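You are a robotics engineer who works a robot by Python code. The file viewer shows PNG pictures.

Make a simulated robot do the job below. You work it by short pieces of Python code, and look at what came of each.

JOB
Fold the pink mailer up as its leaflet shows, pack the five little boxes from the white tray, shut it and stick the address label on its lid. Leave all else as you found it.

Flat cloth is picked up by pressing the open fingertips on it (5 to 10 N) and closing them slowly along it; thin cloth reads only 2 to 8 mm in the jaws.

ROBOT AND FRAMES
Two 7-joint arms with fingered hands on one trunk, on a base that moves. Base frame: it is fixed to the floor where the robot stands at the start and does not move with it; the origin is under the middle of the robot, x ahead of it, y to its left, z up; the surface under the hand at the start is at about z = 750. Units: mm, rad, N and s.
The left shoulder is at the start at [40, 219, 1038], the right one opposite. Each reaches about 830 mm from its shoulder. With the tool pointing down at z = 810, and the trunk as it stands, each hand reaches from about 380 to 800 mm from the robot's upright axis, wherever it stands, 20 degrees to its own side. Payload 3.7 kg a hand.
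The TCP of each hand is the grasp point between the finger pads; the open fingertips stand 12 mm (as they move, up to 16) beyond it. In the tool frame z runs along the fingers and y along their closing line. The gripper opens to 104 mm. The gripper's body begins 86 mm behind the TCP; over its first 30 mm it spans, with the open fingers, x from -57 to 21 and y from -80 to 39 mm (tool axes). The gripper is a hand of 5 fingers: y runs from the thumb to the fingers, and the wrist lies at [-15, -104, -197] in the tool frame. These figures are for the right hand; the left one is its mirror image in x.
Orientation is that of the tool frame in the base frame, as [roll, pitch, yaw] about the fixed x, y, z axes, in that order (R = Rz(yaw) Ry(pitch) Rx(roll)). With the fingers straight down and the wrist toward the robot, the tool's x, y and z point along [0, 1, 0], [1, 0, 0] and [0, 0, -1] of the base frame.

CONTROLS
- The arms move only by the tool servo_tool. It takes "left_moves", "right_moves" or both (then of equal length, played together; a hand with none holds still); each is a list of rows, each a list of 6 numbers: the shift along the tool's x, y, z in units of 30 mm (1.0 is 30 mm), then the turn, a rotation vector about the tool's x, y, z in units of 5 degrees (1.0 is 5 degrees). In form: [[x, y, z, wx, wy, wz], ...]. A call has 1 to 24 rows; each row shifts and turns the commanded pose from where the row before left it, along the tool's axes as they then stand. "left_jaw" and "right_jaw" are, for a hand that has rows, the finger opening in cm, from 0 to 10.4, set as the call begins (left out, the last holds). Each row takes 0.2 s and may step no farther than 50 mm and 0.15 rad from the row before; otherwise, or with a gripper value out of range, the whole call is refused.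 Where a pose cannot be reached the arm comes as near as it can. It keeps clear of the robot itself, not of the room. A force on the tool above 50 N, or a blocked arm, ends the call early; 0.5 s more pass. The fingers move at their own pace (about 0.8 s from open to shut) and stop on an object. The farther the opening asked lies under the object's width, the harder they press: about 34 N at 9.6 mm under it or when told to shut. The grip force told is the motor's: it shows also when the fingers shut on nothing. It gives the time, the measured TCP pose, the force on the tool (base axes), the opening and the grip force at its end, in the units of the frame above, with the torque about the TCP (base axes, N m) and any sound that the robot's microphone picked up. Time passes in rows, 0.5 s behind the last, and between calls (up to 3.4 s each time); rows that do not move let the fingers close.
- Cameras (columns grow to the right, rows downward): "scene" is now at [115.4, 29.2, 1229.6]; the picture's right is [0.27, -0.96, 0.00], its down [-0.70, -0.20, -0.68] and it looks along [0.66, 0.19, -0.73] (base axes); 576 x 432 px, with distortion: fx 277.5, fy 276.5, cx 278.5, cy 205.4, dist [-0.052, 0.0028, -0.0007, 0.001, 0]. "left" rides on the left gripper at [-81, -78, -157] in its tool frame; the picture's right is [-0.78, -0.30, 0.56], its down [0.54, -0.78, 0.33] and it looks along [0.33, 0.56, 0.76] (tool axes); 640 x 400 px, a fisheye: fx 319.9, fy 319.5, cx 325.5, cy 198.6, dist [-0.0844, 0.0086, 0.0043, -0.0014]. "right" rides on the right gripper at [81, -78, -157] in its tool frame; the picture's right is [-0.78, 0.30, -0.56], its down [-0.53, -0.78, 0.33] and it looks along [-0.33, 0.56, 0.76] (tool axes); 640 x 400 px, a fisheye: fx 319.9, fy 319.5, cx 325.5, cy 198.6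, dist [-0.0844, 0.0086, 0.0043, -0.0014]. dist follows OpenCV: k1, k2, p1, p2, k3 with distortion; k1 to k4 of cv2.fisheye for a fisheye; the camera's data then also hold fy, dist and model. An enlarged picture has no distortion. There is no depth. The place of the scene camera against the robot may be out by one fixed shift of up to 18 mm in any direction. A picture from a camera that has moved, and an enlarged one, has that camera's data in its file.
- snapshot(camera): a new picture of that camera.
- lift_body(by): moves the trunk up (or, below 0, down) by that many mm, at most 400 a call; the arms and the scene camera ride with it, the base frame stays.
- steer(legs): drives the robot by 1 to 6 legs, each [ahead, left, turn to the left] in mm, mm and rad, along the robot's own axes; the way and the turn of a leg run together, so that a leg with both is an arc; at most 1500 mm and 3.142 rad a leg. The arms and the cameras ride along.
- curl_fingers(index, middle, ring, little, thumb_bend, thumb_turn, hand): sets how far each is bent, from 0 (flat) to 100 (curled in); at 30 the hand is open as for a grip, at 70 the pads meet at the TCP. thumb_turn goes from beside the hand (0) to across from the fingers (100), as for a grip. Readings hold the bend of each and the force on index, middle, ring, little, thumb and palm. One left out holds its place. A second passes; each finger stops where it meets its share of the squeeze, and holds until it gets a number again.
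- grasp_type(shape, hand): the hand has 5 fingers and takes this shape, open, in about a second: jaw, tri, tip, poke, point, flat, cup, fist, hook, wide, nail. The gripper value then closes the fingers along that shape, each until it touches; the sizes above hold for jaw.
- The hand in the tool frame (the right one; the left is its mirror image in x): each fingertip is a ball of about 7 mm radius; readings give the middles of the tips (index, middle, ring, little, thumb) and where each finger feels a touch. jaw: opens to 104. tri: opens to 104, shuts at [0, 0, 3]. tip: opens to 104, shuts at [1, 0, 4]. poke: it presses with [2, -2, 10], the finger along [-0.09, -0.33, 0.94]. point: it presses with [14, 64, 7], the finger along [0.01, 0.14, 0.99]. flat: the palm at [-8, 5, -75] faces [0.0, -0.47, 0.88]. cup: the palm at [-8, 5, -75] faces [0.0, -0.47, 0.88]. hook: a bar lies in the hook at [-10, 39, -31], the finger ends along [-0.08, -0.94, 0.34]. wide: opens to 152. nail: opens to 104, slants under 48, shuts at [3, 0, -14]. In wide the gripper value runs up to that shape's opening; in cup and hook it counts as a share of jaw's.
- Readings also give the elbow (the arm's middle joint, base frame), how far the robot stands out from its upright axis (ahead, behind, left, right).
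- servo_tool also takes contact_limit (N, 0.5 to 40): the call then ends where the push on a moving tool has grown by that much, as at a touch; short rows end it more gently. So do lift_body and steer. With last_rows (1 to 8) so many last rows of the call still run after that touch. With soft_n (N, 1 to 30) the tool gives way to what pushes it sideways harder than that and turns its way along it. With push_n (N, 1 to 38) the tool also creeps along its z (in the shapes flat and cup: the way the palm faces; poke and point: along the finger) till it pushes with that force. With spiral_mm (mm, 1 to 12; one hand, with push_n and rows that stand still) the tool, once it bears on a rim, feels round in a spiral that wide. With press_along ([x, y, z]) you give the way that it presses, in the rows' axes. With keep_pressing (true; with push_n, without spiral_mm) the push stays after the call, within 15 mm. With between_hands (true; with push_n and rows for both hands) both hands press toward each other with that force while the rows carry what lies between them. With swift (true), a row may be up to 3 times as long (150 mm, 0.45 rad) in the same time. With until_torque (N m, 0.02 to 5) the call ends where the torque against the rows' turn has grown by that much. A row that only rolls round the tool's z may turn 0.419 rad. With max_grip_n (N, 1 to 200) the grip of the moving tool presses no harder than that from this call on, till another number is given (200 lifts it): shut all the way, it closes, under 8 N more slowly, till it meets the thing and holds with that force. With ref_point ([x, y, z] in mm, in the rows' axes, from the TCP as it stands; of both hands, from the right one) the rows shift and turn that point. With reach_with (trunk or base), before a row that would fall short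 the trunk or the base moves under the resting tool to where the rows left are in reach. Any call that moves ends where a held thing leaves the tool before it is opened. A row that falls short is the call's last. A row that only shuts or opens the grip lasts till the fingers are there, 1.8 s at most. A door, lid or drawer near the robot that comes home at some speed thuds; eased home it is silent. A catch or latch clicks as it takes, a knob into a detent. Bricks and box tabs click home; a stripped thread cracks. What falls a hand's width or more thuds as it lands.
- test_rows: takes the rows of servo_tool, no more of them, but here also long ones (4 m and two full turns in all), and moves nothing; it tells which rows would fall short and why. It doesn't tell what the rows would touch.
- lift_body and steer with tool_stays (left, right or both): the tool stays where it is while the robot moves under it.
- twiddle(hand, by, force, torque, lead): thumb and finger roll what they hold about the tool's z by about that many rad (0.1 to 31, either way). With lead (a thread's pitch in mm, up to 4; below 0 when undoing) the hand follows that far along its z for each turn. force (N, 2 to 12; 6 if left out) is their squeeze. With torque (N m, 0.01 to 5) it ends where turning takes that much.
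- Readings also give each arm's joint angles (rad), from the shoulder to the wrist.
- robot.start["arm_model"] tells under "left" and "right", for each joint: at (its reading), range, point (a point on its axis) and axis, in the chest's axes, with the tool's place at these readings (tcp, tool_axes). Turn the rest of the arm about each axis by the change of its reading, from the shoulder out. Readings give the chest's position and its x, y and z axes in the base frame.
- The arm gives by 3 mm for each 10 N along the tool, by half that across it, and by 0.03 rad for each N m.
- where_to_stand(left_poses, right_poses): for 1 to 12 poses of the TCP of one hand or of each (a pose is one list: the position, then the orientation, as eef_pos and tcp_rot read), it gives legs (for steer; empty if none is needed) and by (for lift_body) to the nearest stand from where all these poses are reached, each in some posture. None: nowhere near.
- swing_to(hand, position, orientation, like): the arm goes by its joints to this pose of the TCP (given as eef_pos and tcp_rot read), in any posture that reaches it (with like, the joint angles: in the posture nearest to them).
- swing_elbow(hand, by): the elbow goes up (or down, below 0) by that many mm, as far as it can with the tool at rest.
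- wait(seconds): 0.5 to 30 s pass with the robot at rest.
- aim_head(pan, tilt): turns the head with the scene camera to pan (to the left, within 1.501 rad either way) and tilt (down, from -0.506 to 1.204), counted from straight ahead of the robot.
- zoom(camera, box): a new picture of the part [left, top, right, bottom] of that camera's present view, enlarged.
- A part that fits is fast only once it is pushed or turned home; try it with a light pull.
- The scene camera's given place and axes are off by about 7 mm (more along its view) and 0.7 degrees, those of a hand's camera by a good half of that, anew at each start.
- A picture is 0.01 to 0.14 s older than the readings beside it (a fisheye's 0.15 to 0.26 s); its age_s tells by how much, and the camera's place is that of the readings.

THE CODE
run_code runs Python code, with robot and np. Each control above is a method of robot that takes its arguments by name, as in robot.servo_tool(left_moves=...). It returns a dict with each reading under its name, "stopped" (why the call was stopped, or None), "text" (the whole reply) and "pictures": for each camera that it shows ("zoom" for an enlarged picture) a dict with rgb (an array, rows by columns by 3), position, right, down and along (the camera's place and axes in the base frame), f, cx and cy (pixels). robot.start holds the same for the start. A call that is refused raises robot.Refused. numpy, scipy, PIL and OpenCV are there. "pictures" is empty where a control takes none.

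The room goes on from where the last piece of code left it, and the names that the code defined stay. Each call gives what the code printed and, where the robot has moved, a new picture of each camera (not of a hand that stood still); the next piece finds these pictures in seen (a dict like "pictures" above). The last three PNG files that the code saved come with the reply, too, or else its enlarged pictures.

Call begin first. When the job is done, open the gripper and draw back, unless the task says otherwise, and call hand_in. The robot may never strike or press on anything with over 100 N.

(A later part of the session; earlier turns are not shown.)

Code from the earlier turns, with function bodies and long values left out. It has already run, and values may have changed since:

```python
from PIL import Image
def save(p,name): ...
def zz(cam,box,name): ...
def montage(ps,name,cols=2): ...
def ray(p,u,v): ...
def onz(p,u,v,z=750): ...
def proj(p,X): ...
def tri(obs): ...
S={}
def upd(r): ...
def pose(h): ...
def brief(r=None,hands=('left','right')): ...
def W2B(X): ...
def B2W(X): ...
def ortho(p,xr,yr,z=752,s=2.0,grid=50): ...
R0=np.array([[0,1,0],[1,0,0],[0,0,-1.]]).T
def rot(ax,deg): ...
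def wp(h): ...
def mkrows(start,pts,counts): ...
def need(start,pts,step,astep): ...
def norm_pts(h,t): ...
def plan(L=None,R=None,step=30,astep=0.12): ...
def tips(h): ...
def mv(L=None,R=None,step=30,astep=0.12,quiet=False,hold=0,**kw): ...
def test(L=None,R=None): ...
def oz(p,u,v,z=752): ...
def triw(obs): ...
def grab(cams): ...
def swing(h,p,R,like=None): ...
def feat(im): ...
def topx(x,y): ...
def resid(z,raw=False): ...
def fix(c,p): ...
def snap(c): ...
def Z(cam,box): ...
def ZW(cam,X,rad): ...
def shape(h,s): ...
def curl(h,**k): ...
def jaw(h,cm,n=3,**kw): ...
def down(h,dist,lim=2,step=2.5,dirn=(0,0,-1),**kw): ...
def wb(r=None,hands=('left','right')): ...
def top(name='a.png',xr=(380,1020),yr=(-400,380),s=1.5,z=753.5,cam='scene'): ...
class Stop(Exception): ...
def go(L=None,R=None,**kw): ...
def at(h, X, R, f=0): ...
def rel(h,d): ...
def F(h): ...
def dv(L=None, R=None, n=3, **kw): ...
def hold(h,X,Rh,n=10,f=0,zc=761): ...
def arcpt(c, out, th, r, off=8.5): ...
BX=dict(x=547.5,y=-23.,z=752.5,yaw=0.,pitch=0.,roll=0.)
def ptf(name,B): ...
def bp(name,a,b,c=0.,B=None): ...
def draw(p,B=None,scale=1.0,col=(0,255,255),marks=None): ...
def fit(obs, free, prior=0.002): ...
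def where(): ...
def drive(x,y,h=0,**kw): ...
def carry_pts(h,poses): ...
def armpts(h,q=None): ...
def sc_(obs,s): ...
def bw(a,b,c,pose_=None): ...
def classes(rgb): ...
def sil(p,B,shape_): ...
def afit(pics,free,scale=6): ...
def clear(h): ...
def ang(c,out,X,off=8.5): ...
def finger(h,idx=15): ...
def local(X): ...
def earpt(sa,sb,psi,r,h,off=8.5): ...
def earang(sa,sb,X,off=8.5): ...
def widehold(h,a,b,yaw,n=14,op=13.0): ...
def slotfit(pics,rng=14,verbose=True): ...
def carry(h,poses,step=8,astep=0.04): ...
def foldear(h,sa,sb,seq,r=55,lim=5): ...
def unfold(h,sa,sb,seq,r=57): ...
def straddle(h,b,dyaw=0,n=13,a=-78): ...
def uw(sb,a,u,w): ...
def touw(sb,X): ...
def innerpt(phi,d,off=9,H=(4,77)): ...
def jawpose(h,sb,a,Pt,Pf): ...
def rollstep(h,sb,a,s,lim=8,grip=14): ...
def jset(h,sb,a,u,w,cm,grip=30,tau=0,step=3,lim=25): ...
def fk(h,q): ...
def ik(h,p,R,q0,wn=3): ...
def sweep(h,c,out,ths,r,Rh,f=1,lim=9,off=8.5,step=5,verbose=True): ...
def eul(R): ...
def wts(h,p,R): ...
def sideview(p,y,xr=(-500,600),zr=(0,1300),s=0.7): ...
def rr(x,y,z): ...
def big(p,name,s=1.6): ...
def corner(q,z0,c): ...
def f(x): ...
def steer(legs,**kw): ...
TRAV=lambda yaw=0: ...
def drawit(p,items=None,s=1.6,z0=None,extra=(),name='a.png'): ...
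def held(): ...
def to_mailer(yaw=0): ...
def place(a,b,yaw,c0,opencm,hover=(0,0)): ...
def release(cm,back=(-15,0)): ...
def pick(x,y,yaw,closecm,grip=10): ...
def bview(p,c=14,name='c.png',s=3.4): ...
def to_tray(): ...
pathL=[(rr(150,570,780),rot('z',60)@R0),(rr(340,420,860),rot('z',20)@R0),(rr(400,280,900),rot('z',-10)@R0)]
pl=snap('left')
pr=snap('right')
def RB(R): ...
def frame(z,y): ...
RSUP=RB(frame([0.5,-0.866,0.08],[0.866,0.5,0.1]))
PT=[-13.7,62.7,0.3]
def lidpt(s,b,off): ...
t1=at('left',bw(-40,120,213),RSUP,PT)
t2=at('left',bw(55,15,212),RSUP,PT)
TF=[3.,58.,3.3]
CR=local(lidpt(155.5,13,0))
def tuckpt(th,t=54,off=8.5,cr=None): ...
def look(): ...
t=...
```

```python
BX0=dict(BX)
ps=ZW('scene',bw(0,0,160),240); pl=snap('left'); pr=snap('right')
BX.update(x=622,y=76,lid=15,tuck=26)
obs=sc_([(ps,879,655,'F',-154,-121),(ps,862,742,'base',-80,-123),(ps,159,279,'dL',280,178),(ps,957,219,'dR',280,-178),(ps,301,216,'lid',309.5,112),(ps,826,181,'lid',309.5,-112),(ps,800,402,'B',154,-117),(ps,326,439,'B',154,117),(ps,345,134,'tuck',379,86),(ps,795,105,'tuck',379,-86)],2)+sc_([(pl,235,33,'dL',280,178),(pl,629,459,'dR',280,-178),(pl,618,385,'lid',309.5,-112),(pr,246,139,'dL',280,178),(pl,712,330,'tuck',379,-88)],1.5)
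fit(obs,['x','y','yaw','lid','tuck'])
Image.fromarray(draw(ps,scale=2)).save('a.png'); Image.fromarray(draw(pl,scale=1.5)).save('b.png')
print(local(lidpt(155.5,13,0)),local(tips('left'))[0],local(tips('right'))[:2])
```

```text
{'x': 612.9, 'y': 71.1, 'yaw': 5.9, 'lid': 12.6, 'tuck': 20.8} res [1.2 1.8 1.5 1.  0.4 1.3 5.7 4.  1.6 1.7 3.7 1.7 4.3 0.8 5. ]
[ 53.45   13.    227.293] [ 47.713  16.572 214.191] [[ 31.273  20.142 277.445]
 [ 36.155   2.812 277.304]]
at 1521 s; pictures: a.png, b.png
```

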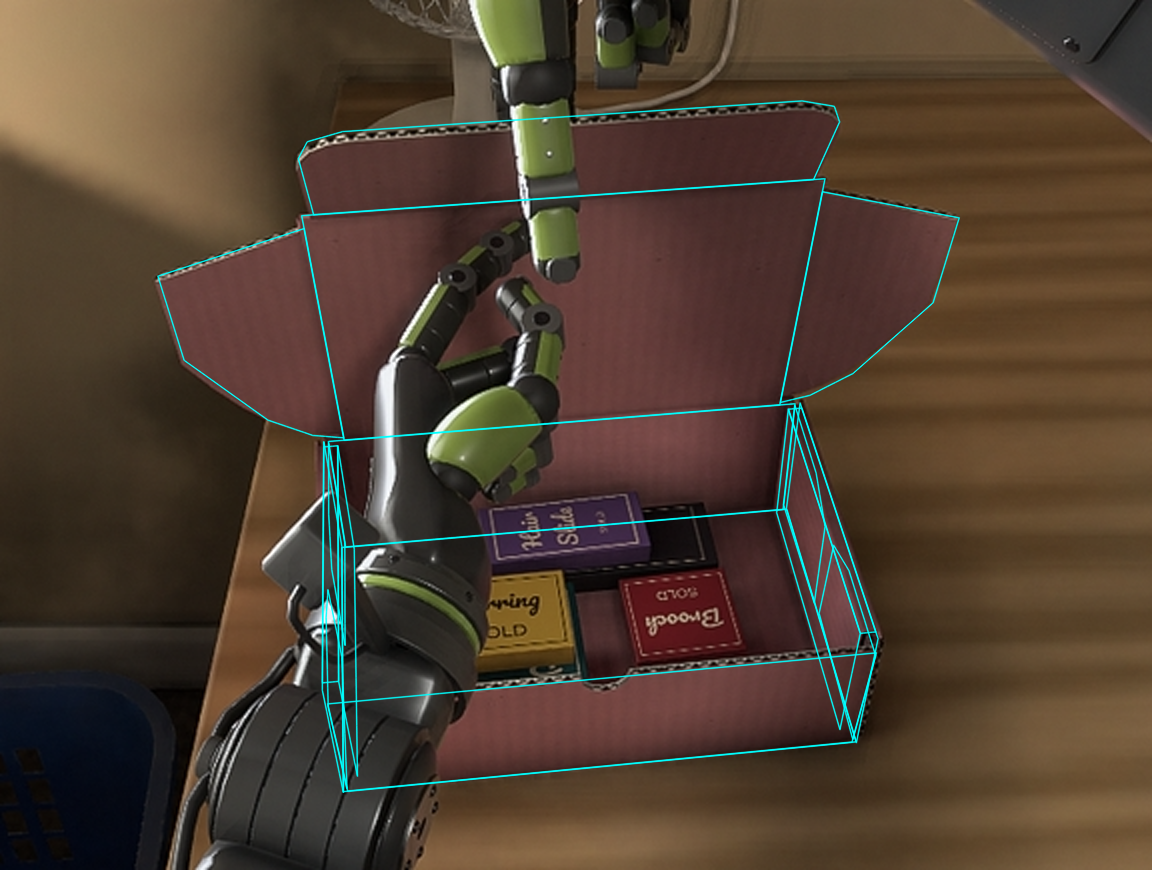

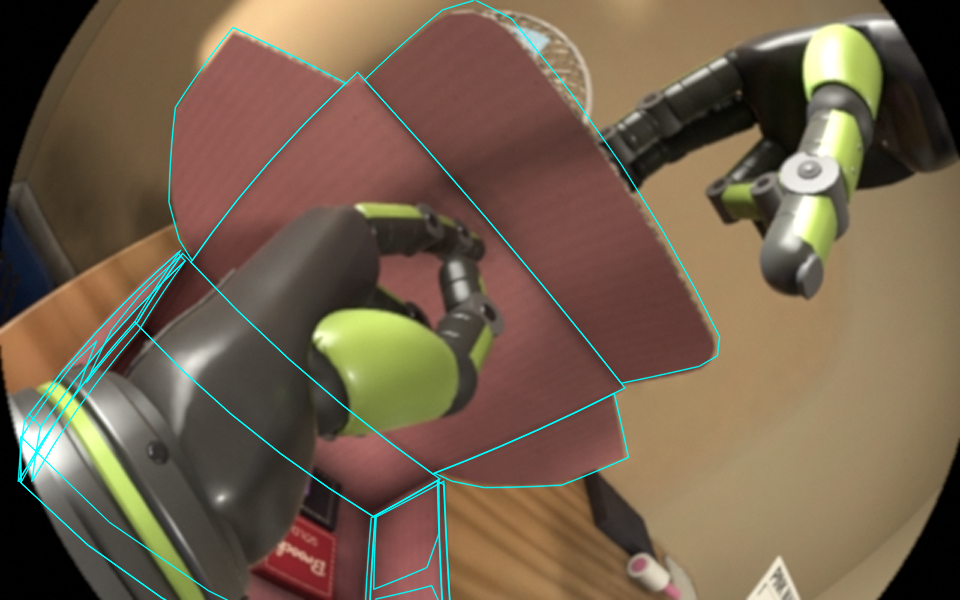

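```python
CR=np.array([53.5,15,227.])
for th,t in ((45,54),(58,53),(72,52)):
    r=mv(R=at('right',tuckpt(th,t,7),RB(rot('y',th*0.2)@R0),TF),step=4,contact_limit=10,quiet=True,hold=1)
    print(th,np.round(F('right'),1),S['right_finger forces'],np.round(F('left'),1),r['stopped'])
BX.update(tuck=60); look()
```

```text
45 [5.  0.5 1.9] [4.8, 0.0, 0.0, 0.1, 0.1, 0.0] [-6.1 -0.9 -2.3] None
58 [3.8 0.5 2.5] [4.2, 0.0, 0.0, 0.0, 0.0, 0.0] [-3.9 -0.2 -3.5] None
72 [ 3.1 -0.6  3.4] [3.9, 0.3, 0.1, 0.0, 0.0, 0.1] [-3.4 -0.1 -1.5] None
at 1525 s; pictures: scene, right, a.png, b.png, c.png
```

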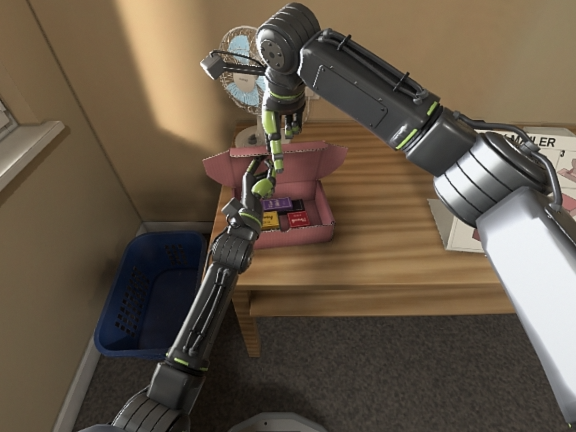

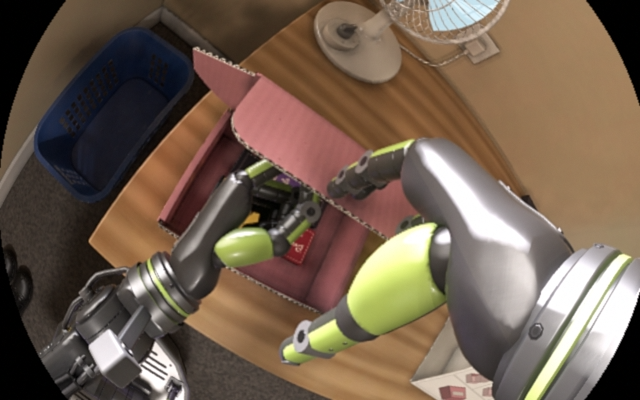

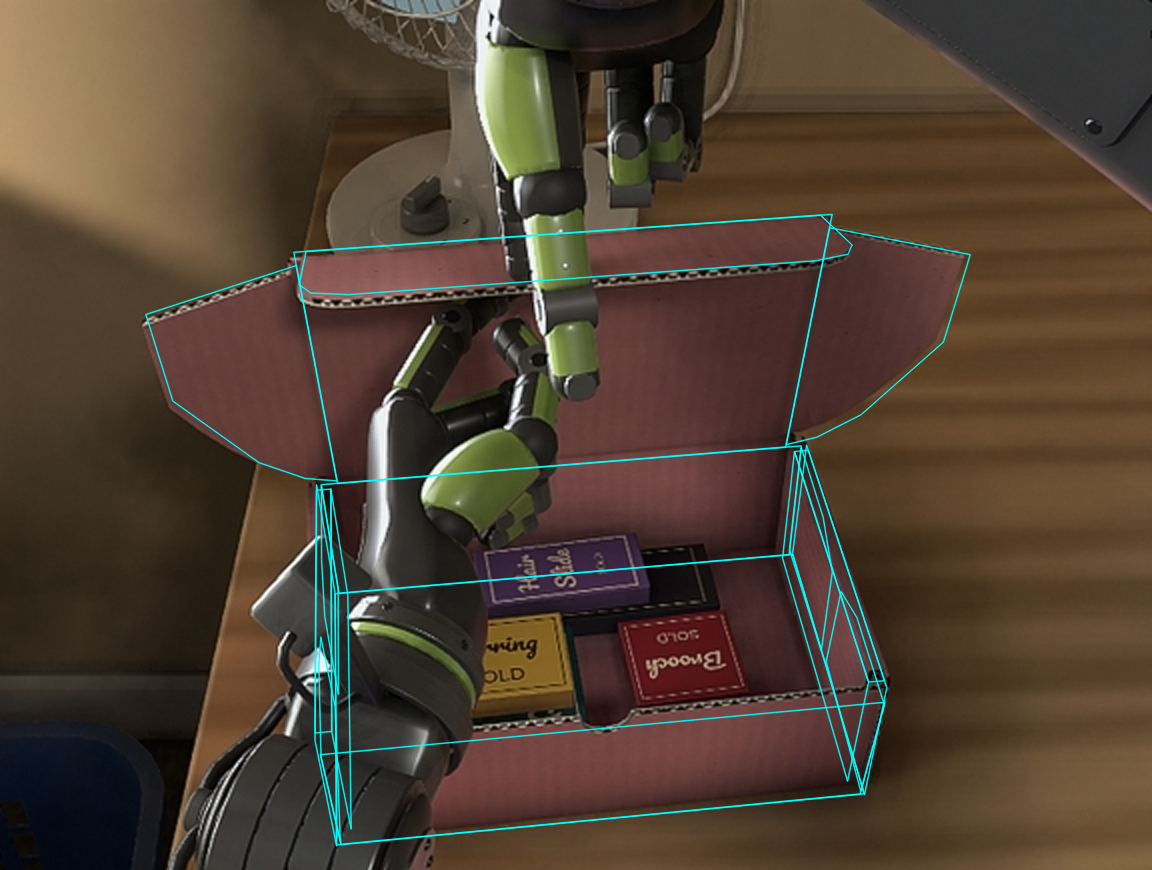

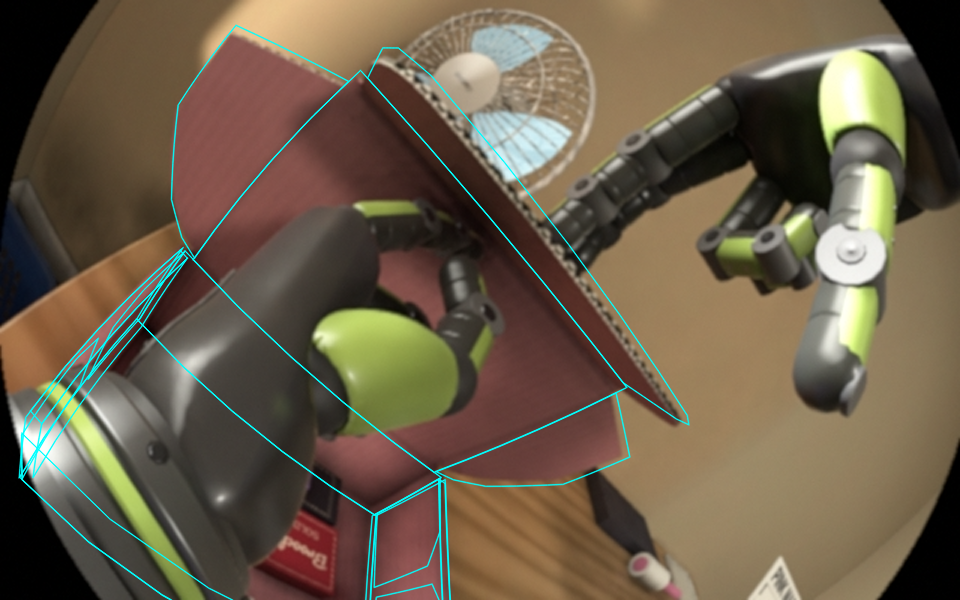

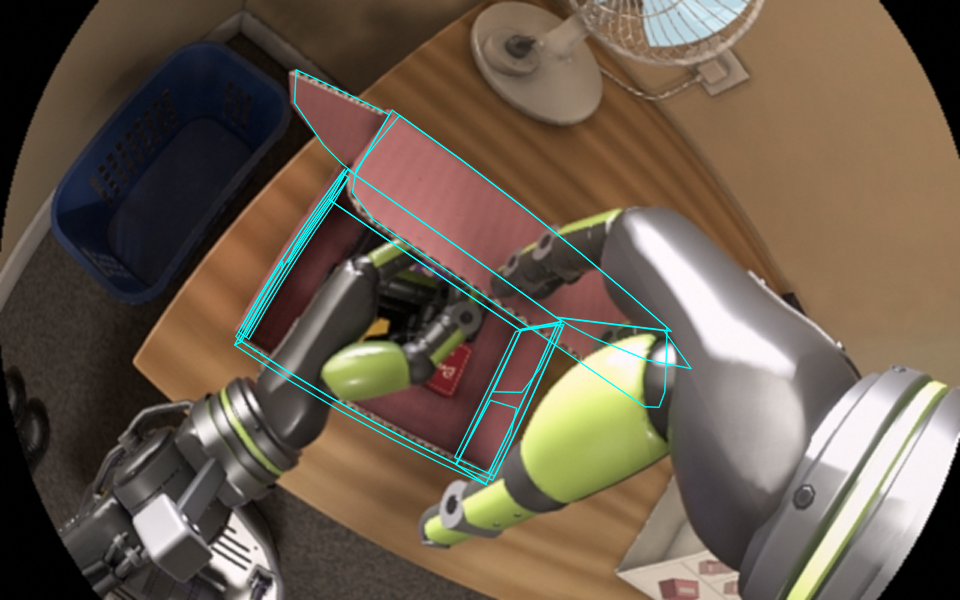

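```python
l0=local(tips('left'))[0]; print(l0)
for th,t,c in ((85,52,209),(97,51,194),(108,50,180),(116,50,172)):
    r=mv(R=at('right',tuckpt(th,t,7),RB(rot('y',th*0.2)@R0),TF),L=at('left',bw(l0[0]+1+(214-c)*0.2,l0[1],c),RSUP,PT),step=4,contact_limit=10,quiet=True,hold=1)
    print(th,np.round(F('right'),1),S['right_finger forces'],np.round(F('left'),1),r['stopped'])
    if r['stopped']: break
BX.update(tuck=105); look()
```

```text
[ 46.997  17.807 211.857]
85 [1.9 0.1 4.4] [0.0, 4.2, 0.0, 0.1, 0.0, 0.1] [-2.8  0.4 -0.2] None
97 [-0.9 -0.9  4. ] [0.0, 4.0, 0.0, 0.1, 0.1, 0.0] [-1.5 -1.7  0.3] None
108 [-0.5 -0.4  3.9] [0.0, 3.5, 0.1, 0.0, 0.0, 0.1] [-0.3  0.6  1.1] None
116 [-0.7 -0.4  4.4] [1.0, 3.0, 0.0, 0.0, 0.0, 0.0] [ 0.6 -0.1  0.8] None
at 1531 s; pictures: scene, right, left, a.png, b.png, c.png
```

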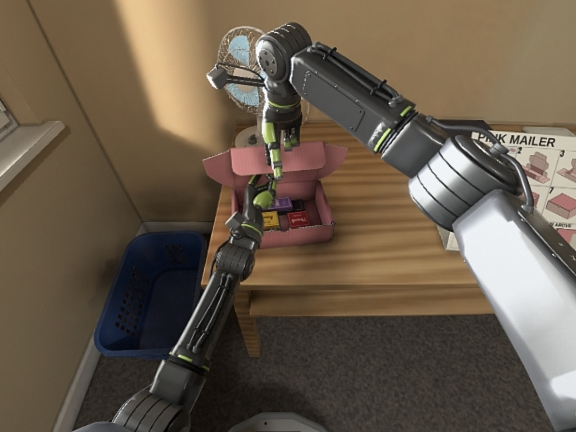

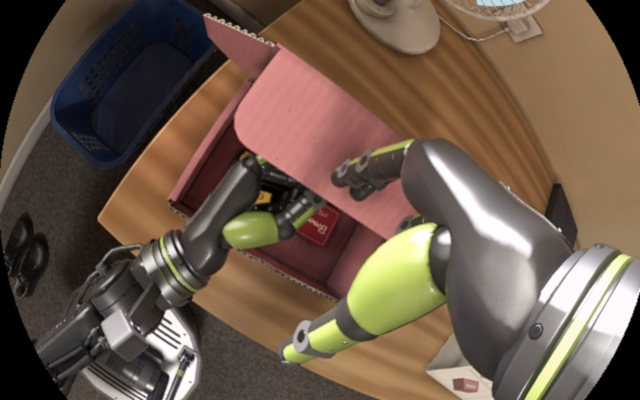

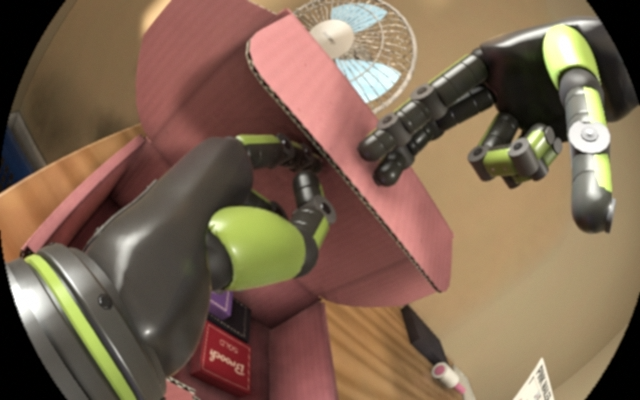

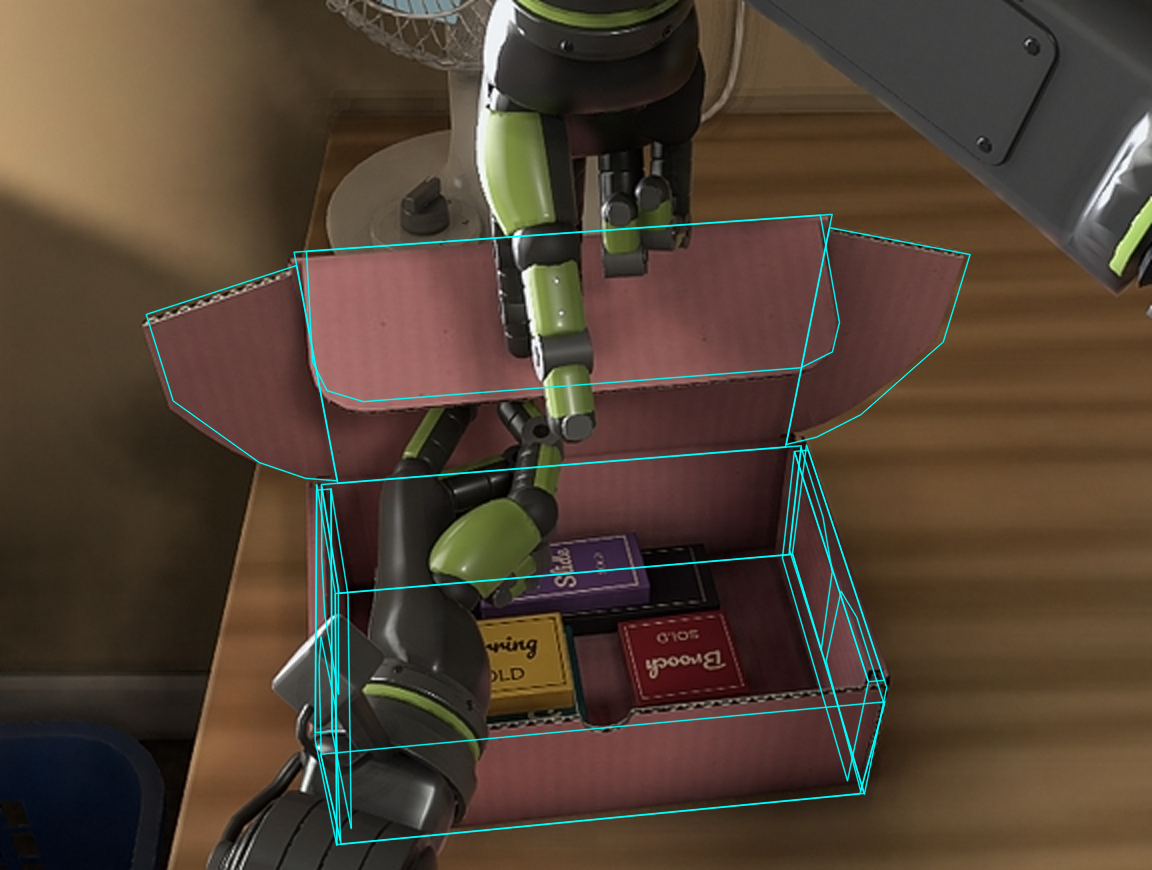

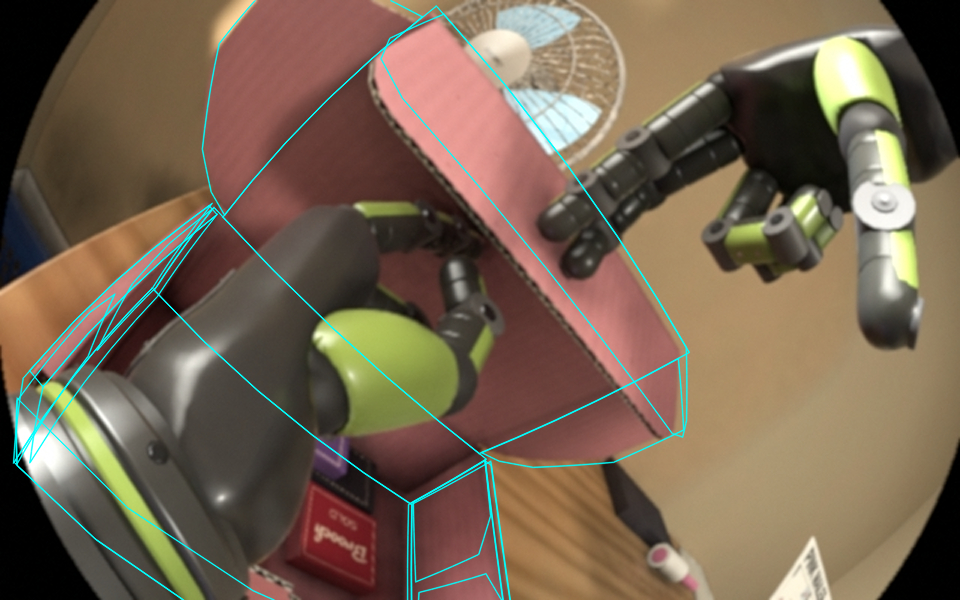

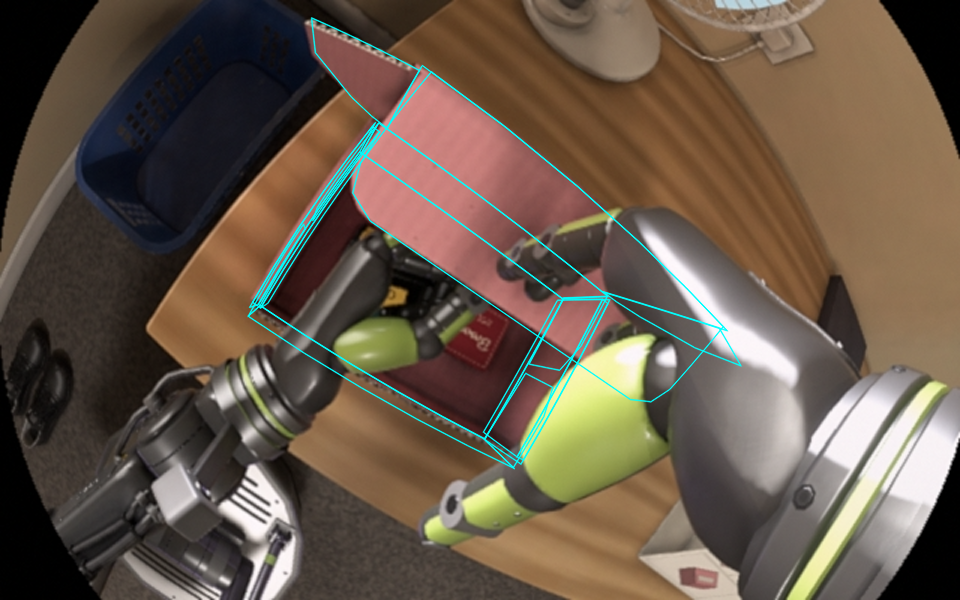

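```python
for th,t in ((100,50),(85,50),(68,48),(55,46)):
    go(R=at('right',tuckpt(th,t,8)+[0,0,3],RB(rot('y',th*0.2)@R0),TF),step=6); print(th,np.round(F('right'),1))
go(R=rel('right',[0,0,60]),step=15)
go(L=at('left',bw(-70,90,185),RSUP,PT),step=15)
go(R=(np.array([520,-110,1080.]),RB(R0)),step=25)
ps=ZW('scene',bw(0,0,150),240); pl=snap('left'); pr=snap('right')
BX.update(lid=1,tuck=70,x=616)
afit([ps,pr],['x','y','yaw','lid','tuck'])
Image.fromarray(draw(ps,scale=2)).save('a.png'); Image.fromarray(draw(pl,scale=1.5)).save('b.png'); Image.fromarray(draw(pr,scale=1.5)).save('c.png')
```

```text
100 [0.8 0.4 1.3]
85 [-0.2  0.9  0.3]
68 [ 0.  -0.7  0. ]
55 [-0.  -0.3  0.6]
{'x': 618.4, 'y': 71.2, 'yaw': 6.9, 'lid': 5.4, 'tuck': 69.9} cost 18177
at 1541 s; pictures: scene, right, left, a.png, b.png, c.png
```

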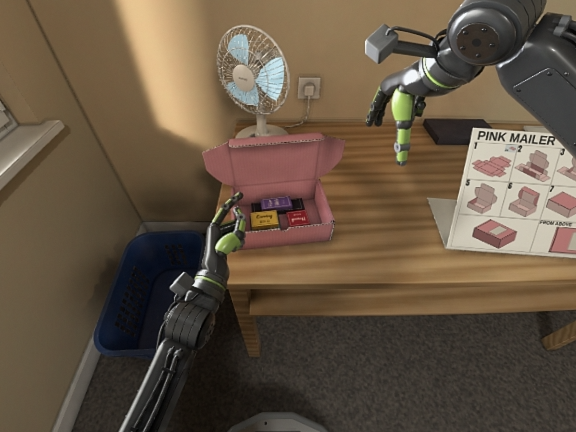

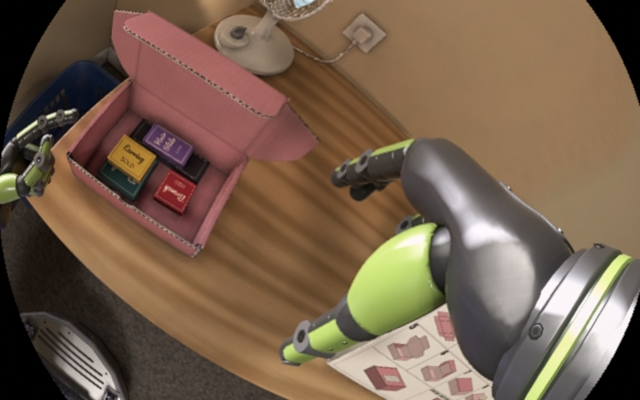

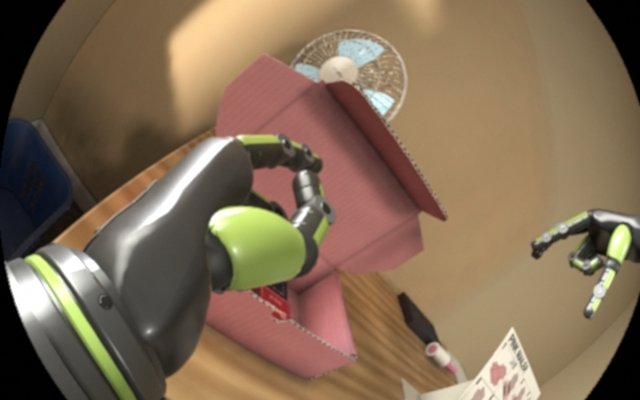

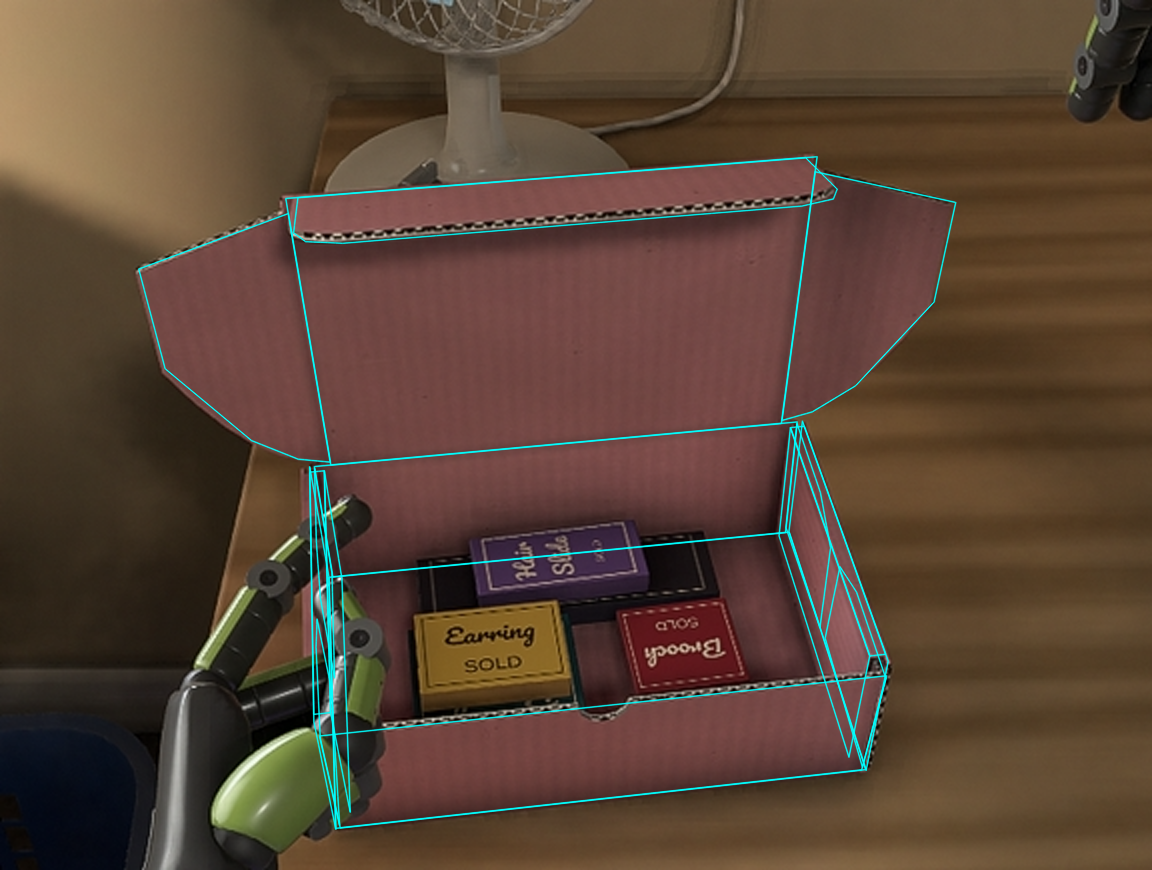

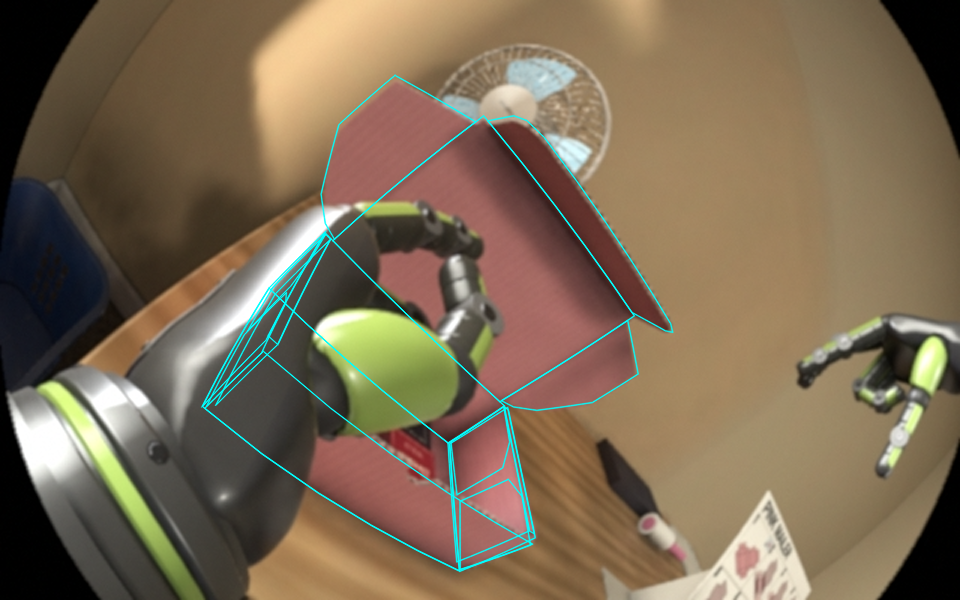

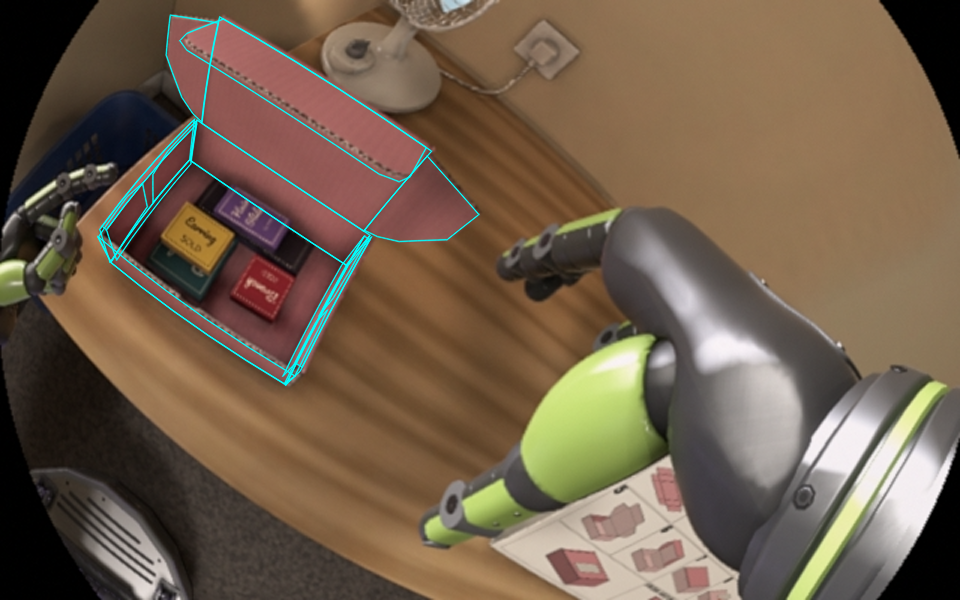

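```python
BX.update(y=72.5,tuck=68)
t=(np.array([440,170,930.]),rot('z',0)@R0); test(L=t)
go(L=t,step=20,astep=0.1); print(S['left_joint angles'],clear('left'))
shape('left','jaw'); jaw('left',3.4,n=4)
Rh=RB(R0)
go(L=(bw(-82,-12,115),Rh),step=15); go(L=(bw(-82,-12,42),Rh),step=8,contact_limit=3)
jaw('left',0,n=6,max_grip_n=28); print(S['left_width'],S['left_finger forces'],F('left'),local(tips('left')))
go(L=rel('left',[0,0,1.0]))
carry('left',[(604,80,2),(590,86,-3)])
go(L=rel('left',[0,0,-1.5]))
ps=ZW('scene',bw(0,0,150),240); pl=snap('left'); pr=snap('right')
afit([ps,pr],['x','y','yaw','lid'])
Image.fromarray(draw(ps,scale=2)).save('a.png'); Image.fromarray(draw(pl,scale=1.5)).save('b.png'); Image.fromarray(draw(pr,scale=1.5)).save('c.png')
print(S['left_finger forces'],local(tips('left')),F('left'))
```

```text
every row is in reach
left fingertips at the last pose, as now bent (base frame): [[381.0, 909.0, 930.0], [308.0, 922.0, 987.0], [303.0, 937.0, 993.0], [302.0, 949.0, 995.0], [350.0, 901.0, 957.0]]
[0.873, 0.445, -0.88, 2.143, 0.485, -1.895, 1.044] {'leaf': 504, 'fan': 367, 'sill': 350, 'elbow': [261.0, 424.0, 976.0]}
0.1 [15.5, 8.0, 0.9, 2.0, 26.0, 0.0] [-0.816 -0.797  0.2  ] [[-78.559 -15.145  37.695]
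 [-78.021   3.353  38.534]
 [-77.203  18.34   43.966]
 [-79.197  34.123  54.692]
 [-90.651  -8.823  39.777]]
(604, 80, 2) [ 0.6 -0.3 -0.6] {'leaf': 346, 'fan': 303, 'sill': 446, 'elbow': [272.0, 329.0, 952.0]}
(590, 86, -3) [-0.1 -0.4 -0.2] {'leaf': 373, 'fan': 314, 'sill': 420, 'elbow': [264.0, 354.0, 948.0]}
{'x': 585.4, 'y': 92.0, 'yaw': -0.7, 'lid': 4.6} cost 12721
[16.5, 7.7, 0.6, 1.0, 26.1, 0.0] [[-75.045 -19.291  37.891]
 [-74.997   0.32   38.629]
 [-74.156  14.687  43.959]
 [-75.359  30.822  55.688]
 [-87.553 -11.312  40.086]] [-1.243 -0.234  1.4  ]
at 1560 s; pictures: scene, left, a.png, b.png, c.png
```

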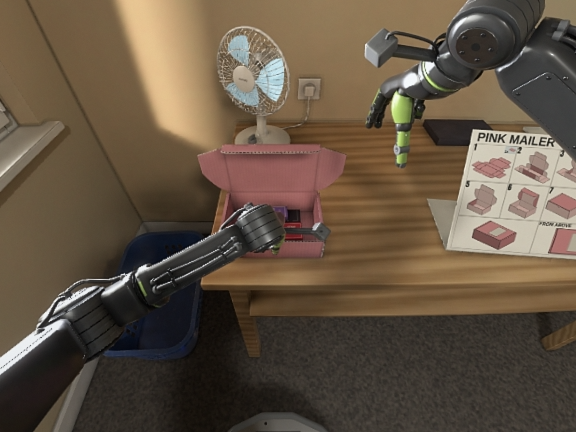

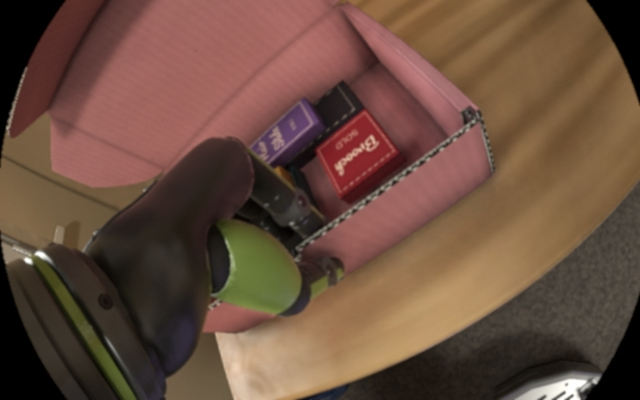

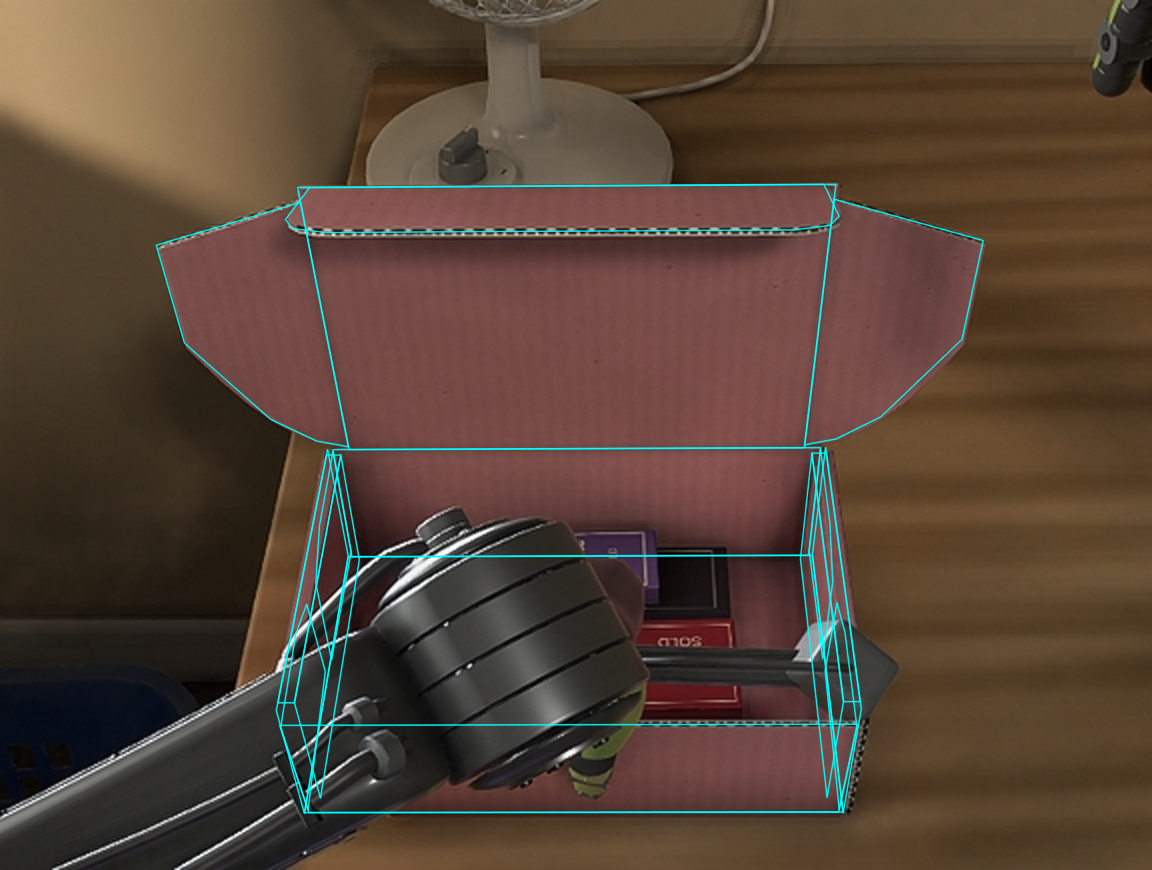

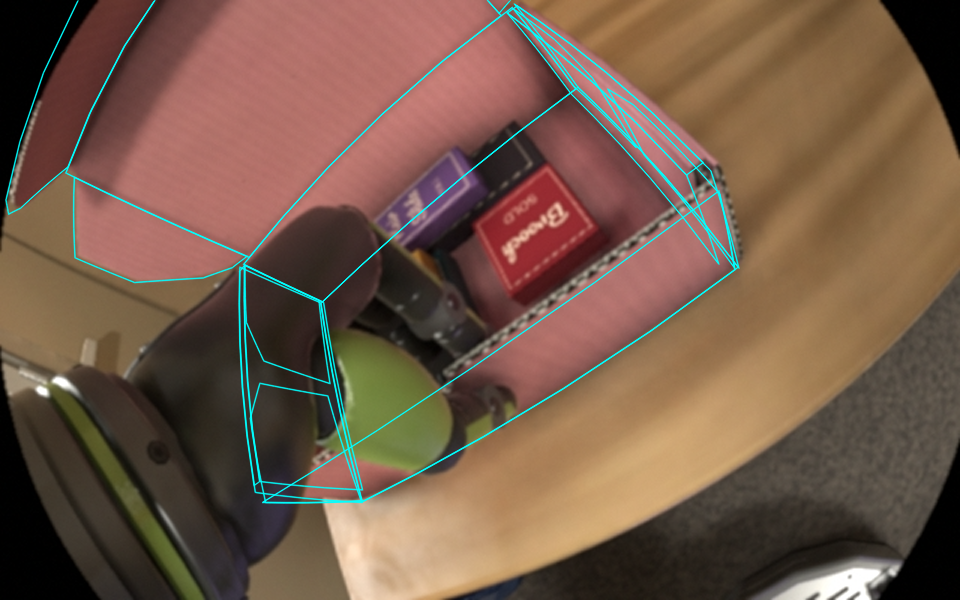

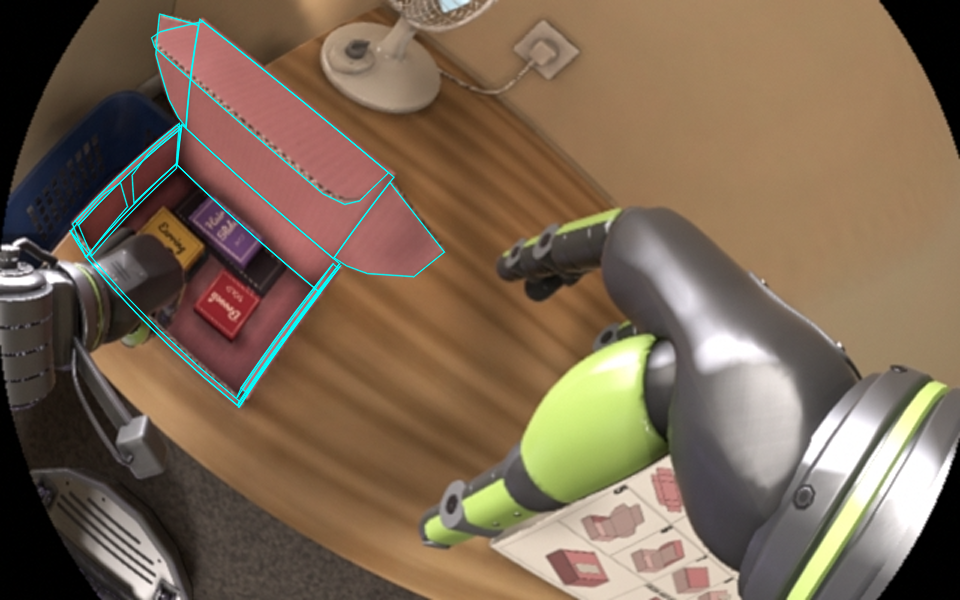

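```python
go(R=(np.array([520,-110,1020.]),RB(R0)),step=25)
shape('right','tip'); jaw('right',6.4,n=4); print(S['right_fingertips'])
def dpose(h,phi,lam,d=50,s=72,dy=0,off=8.5,roll=45):
    sb=-1 if h=='right' else 1; n='dR' if h=='right' else 'dL'
    B=dict(BX); B['lid']=lam; B[n]=phi
    X=bp(n,154+s,sb*(112+d),-off,B)
    R=RB(rot('z',sb*dy)@rot('x',-sb*roll)@R0)
    return at(h,X,R,TD[h])
TD={'right':list(S['right_fingertips'][0])}
print(RB(rot('x',45)@R0))
t0=dpose('right',0,4.6,d=95,s=90,off=30); t1=dpose('right',0,4.6,off=16)
tend=dpose('right',130,-7,d=46,dy=22)
test(R=[t0,t1,dpose('right',60,11),tend])
for t in (t0,t1): print('wrist',t[0]+t[1]@[-15,-104,-197])
```

```text
[[0.4, 38.5, 3.5], [-8.6, -4.1, -46.0], [-24.8, -7.2, -56.2], [-36.6, -9.6, -61.1], [-0.6, -40.2, 3.0]]
[[ 0.009  1.     0.009]
 [ 0.707 -0.013  0.707]
 [ 0.707  0.    -0.707]]
every row is in reach
right fingertips at the last pose, as now bent (base frame): [[535.0, 775.0, 904.0], [483.0, 745.0, 933.0], [475.0, 728.0, 928.0], [470.0, 717.0, 923.0], [459.0, 794.0, 904.0]]
wrist [ 546.347 -267.203 1049.108]
wrist [ 533.745 -222.041 1030.492]
at 1565 s; pictures: scene, right
```

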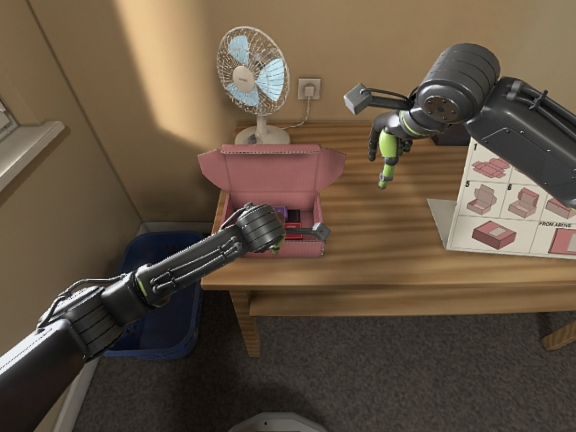

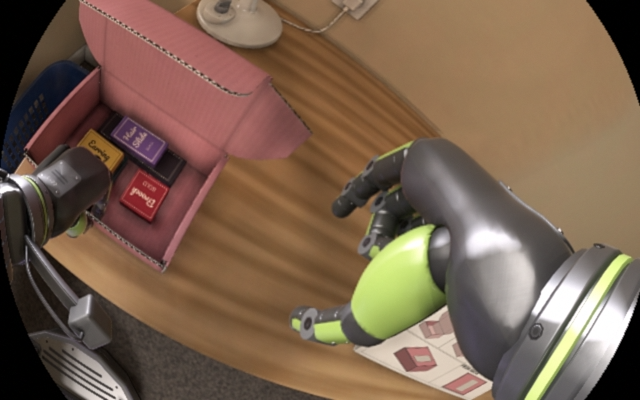

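```python
t0=dpose('right',0,4.6,d=84,s=82,off=22); t1=dpose('right',0,4.6,off=15)
tm=(t0[0]+[-25,0,70],RB(rot('x',25)@R0))
go(R=tm,step=15,astep=0.08); print(clear('right'))
assert clear('right')['leaf']>45
go(R=t0,step=10,astep=0.06,contact_limit=3); print(clear('right'))
go(R=t1,step=6,contact_limit=3); print(clear('right'),local(tips('right')))
look()
```

```text
{'leaf': 172, 'fan': 294, 'sill': 905, 'elbow': [265.0, -338.0, 1074.0]}
{'leaf': 87, 'fan': 290, 'sill': 913, 'elbow': [252.0, -322.0, 1017.0]}
{'leaf': 121, 'fan': 272, 'sill': 912, 'elbow': [254.0, -315.0, 1013.0]} [[  93.964 -160.048  147.194]
 [  51.384 -201.384  175.905]
 [  48.337 -220.077  171.736]
 [  45.976 -231.912  166.903]
 [  15.268 -161.288  146.644]]
at 1572 s; pictures: scene, right, a.png, b.png, c.png
```

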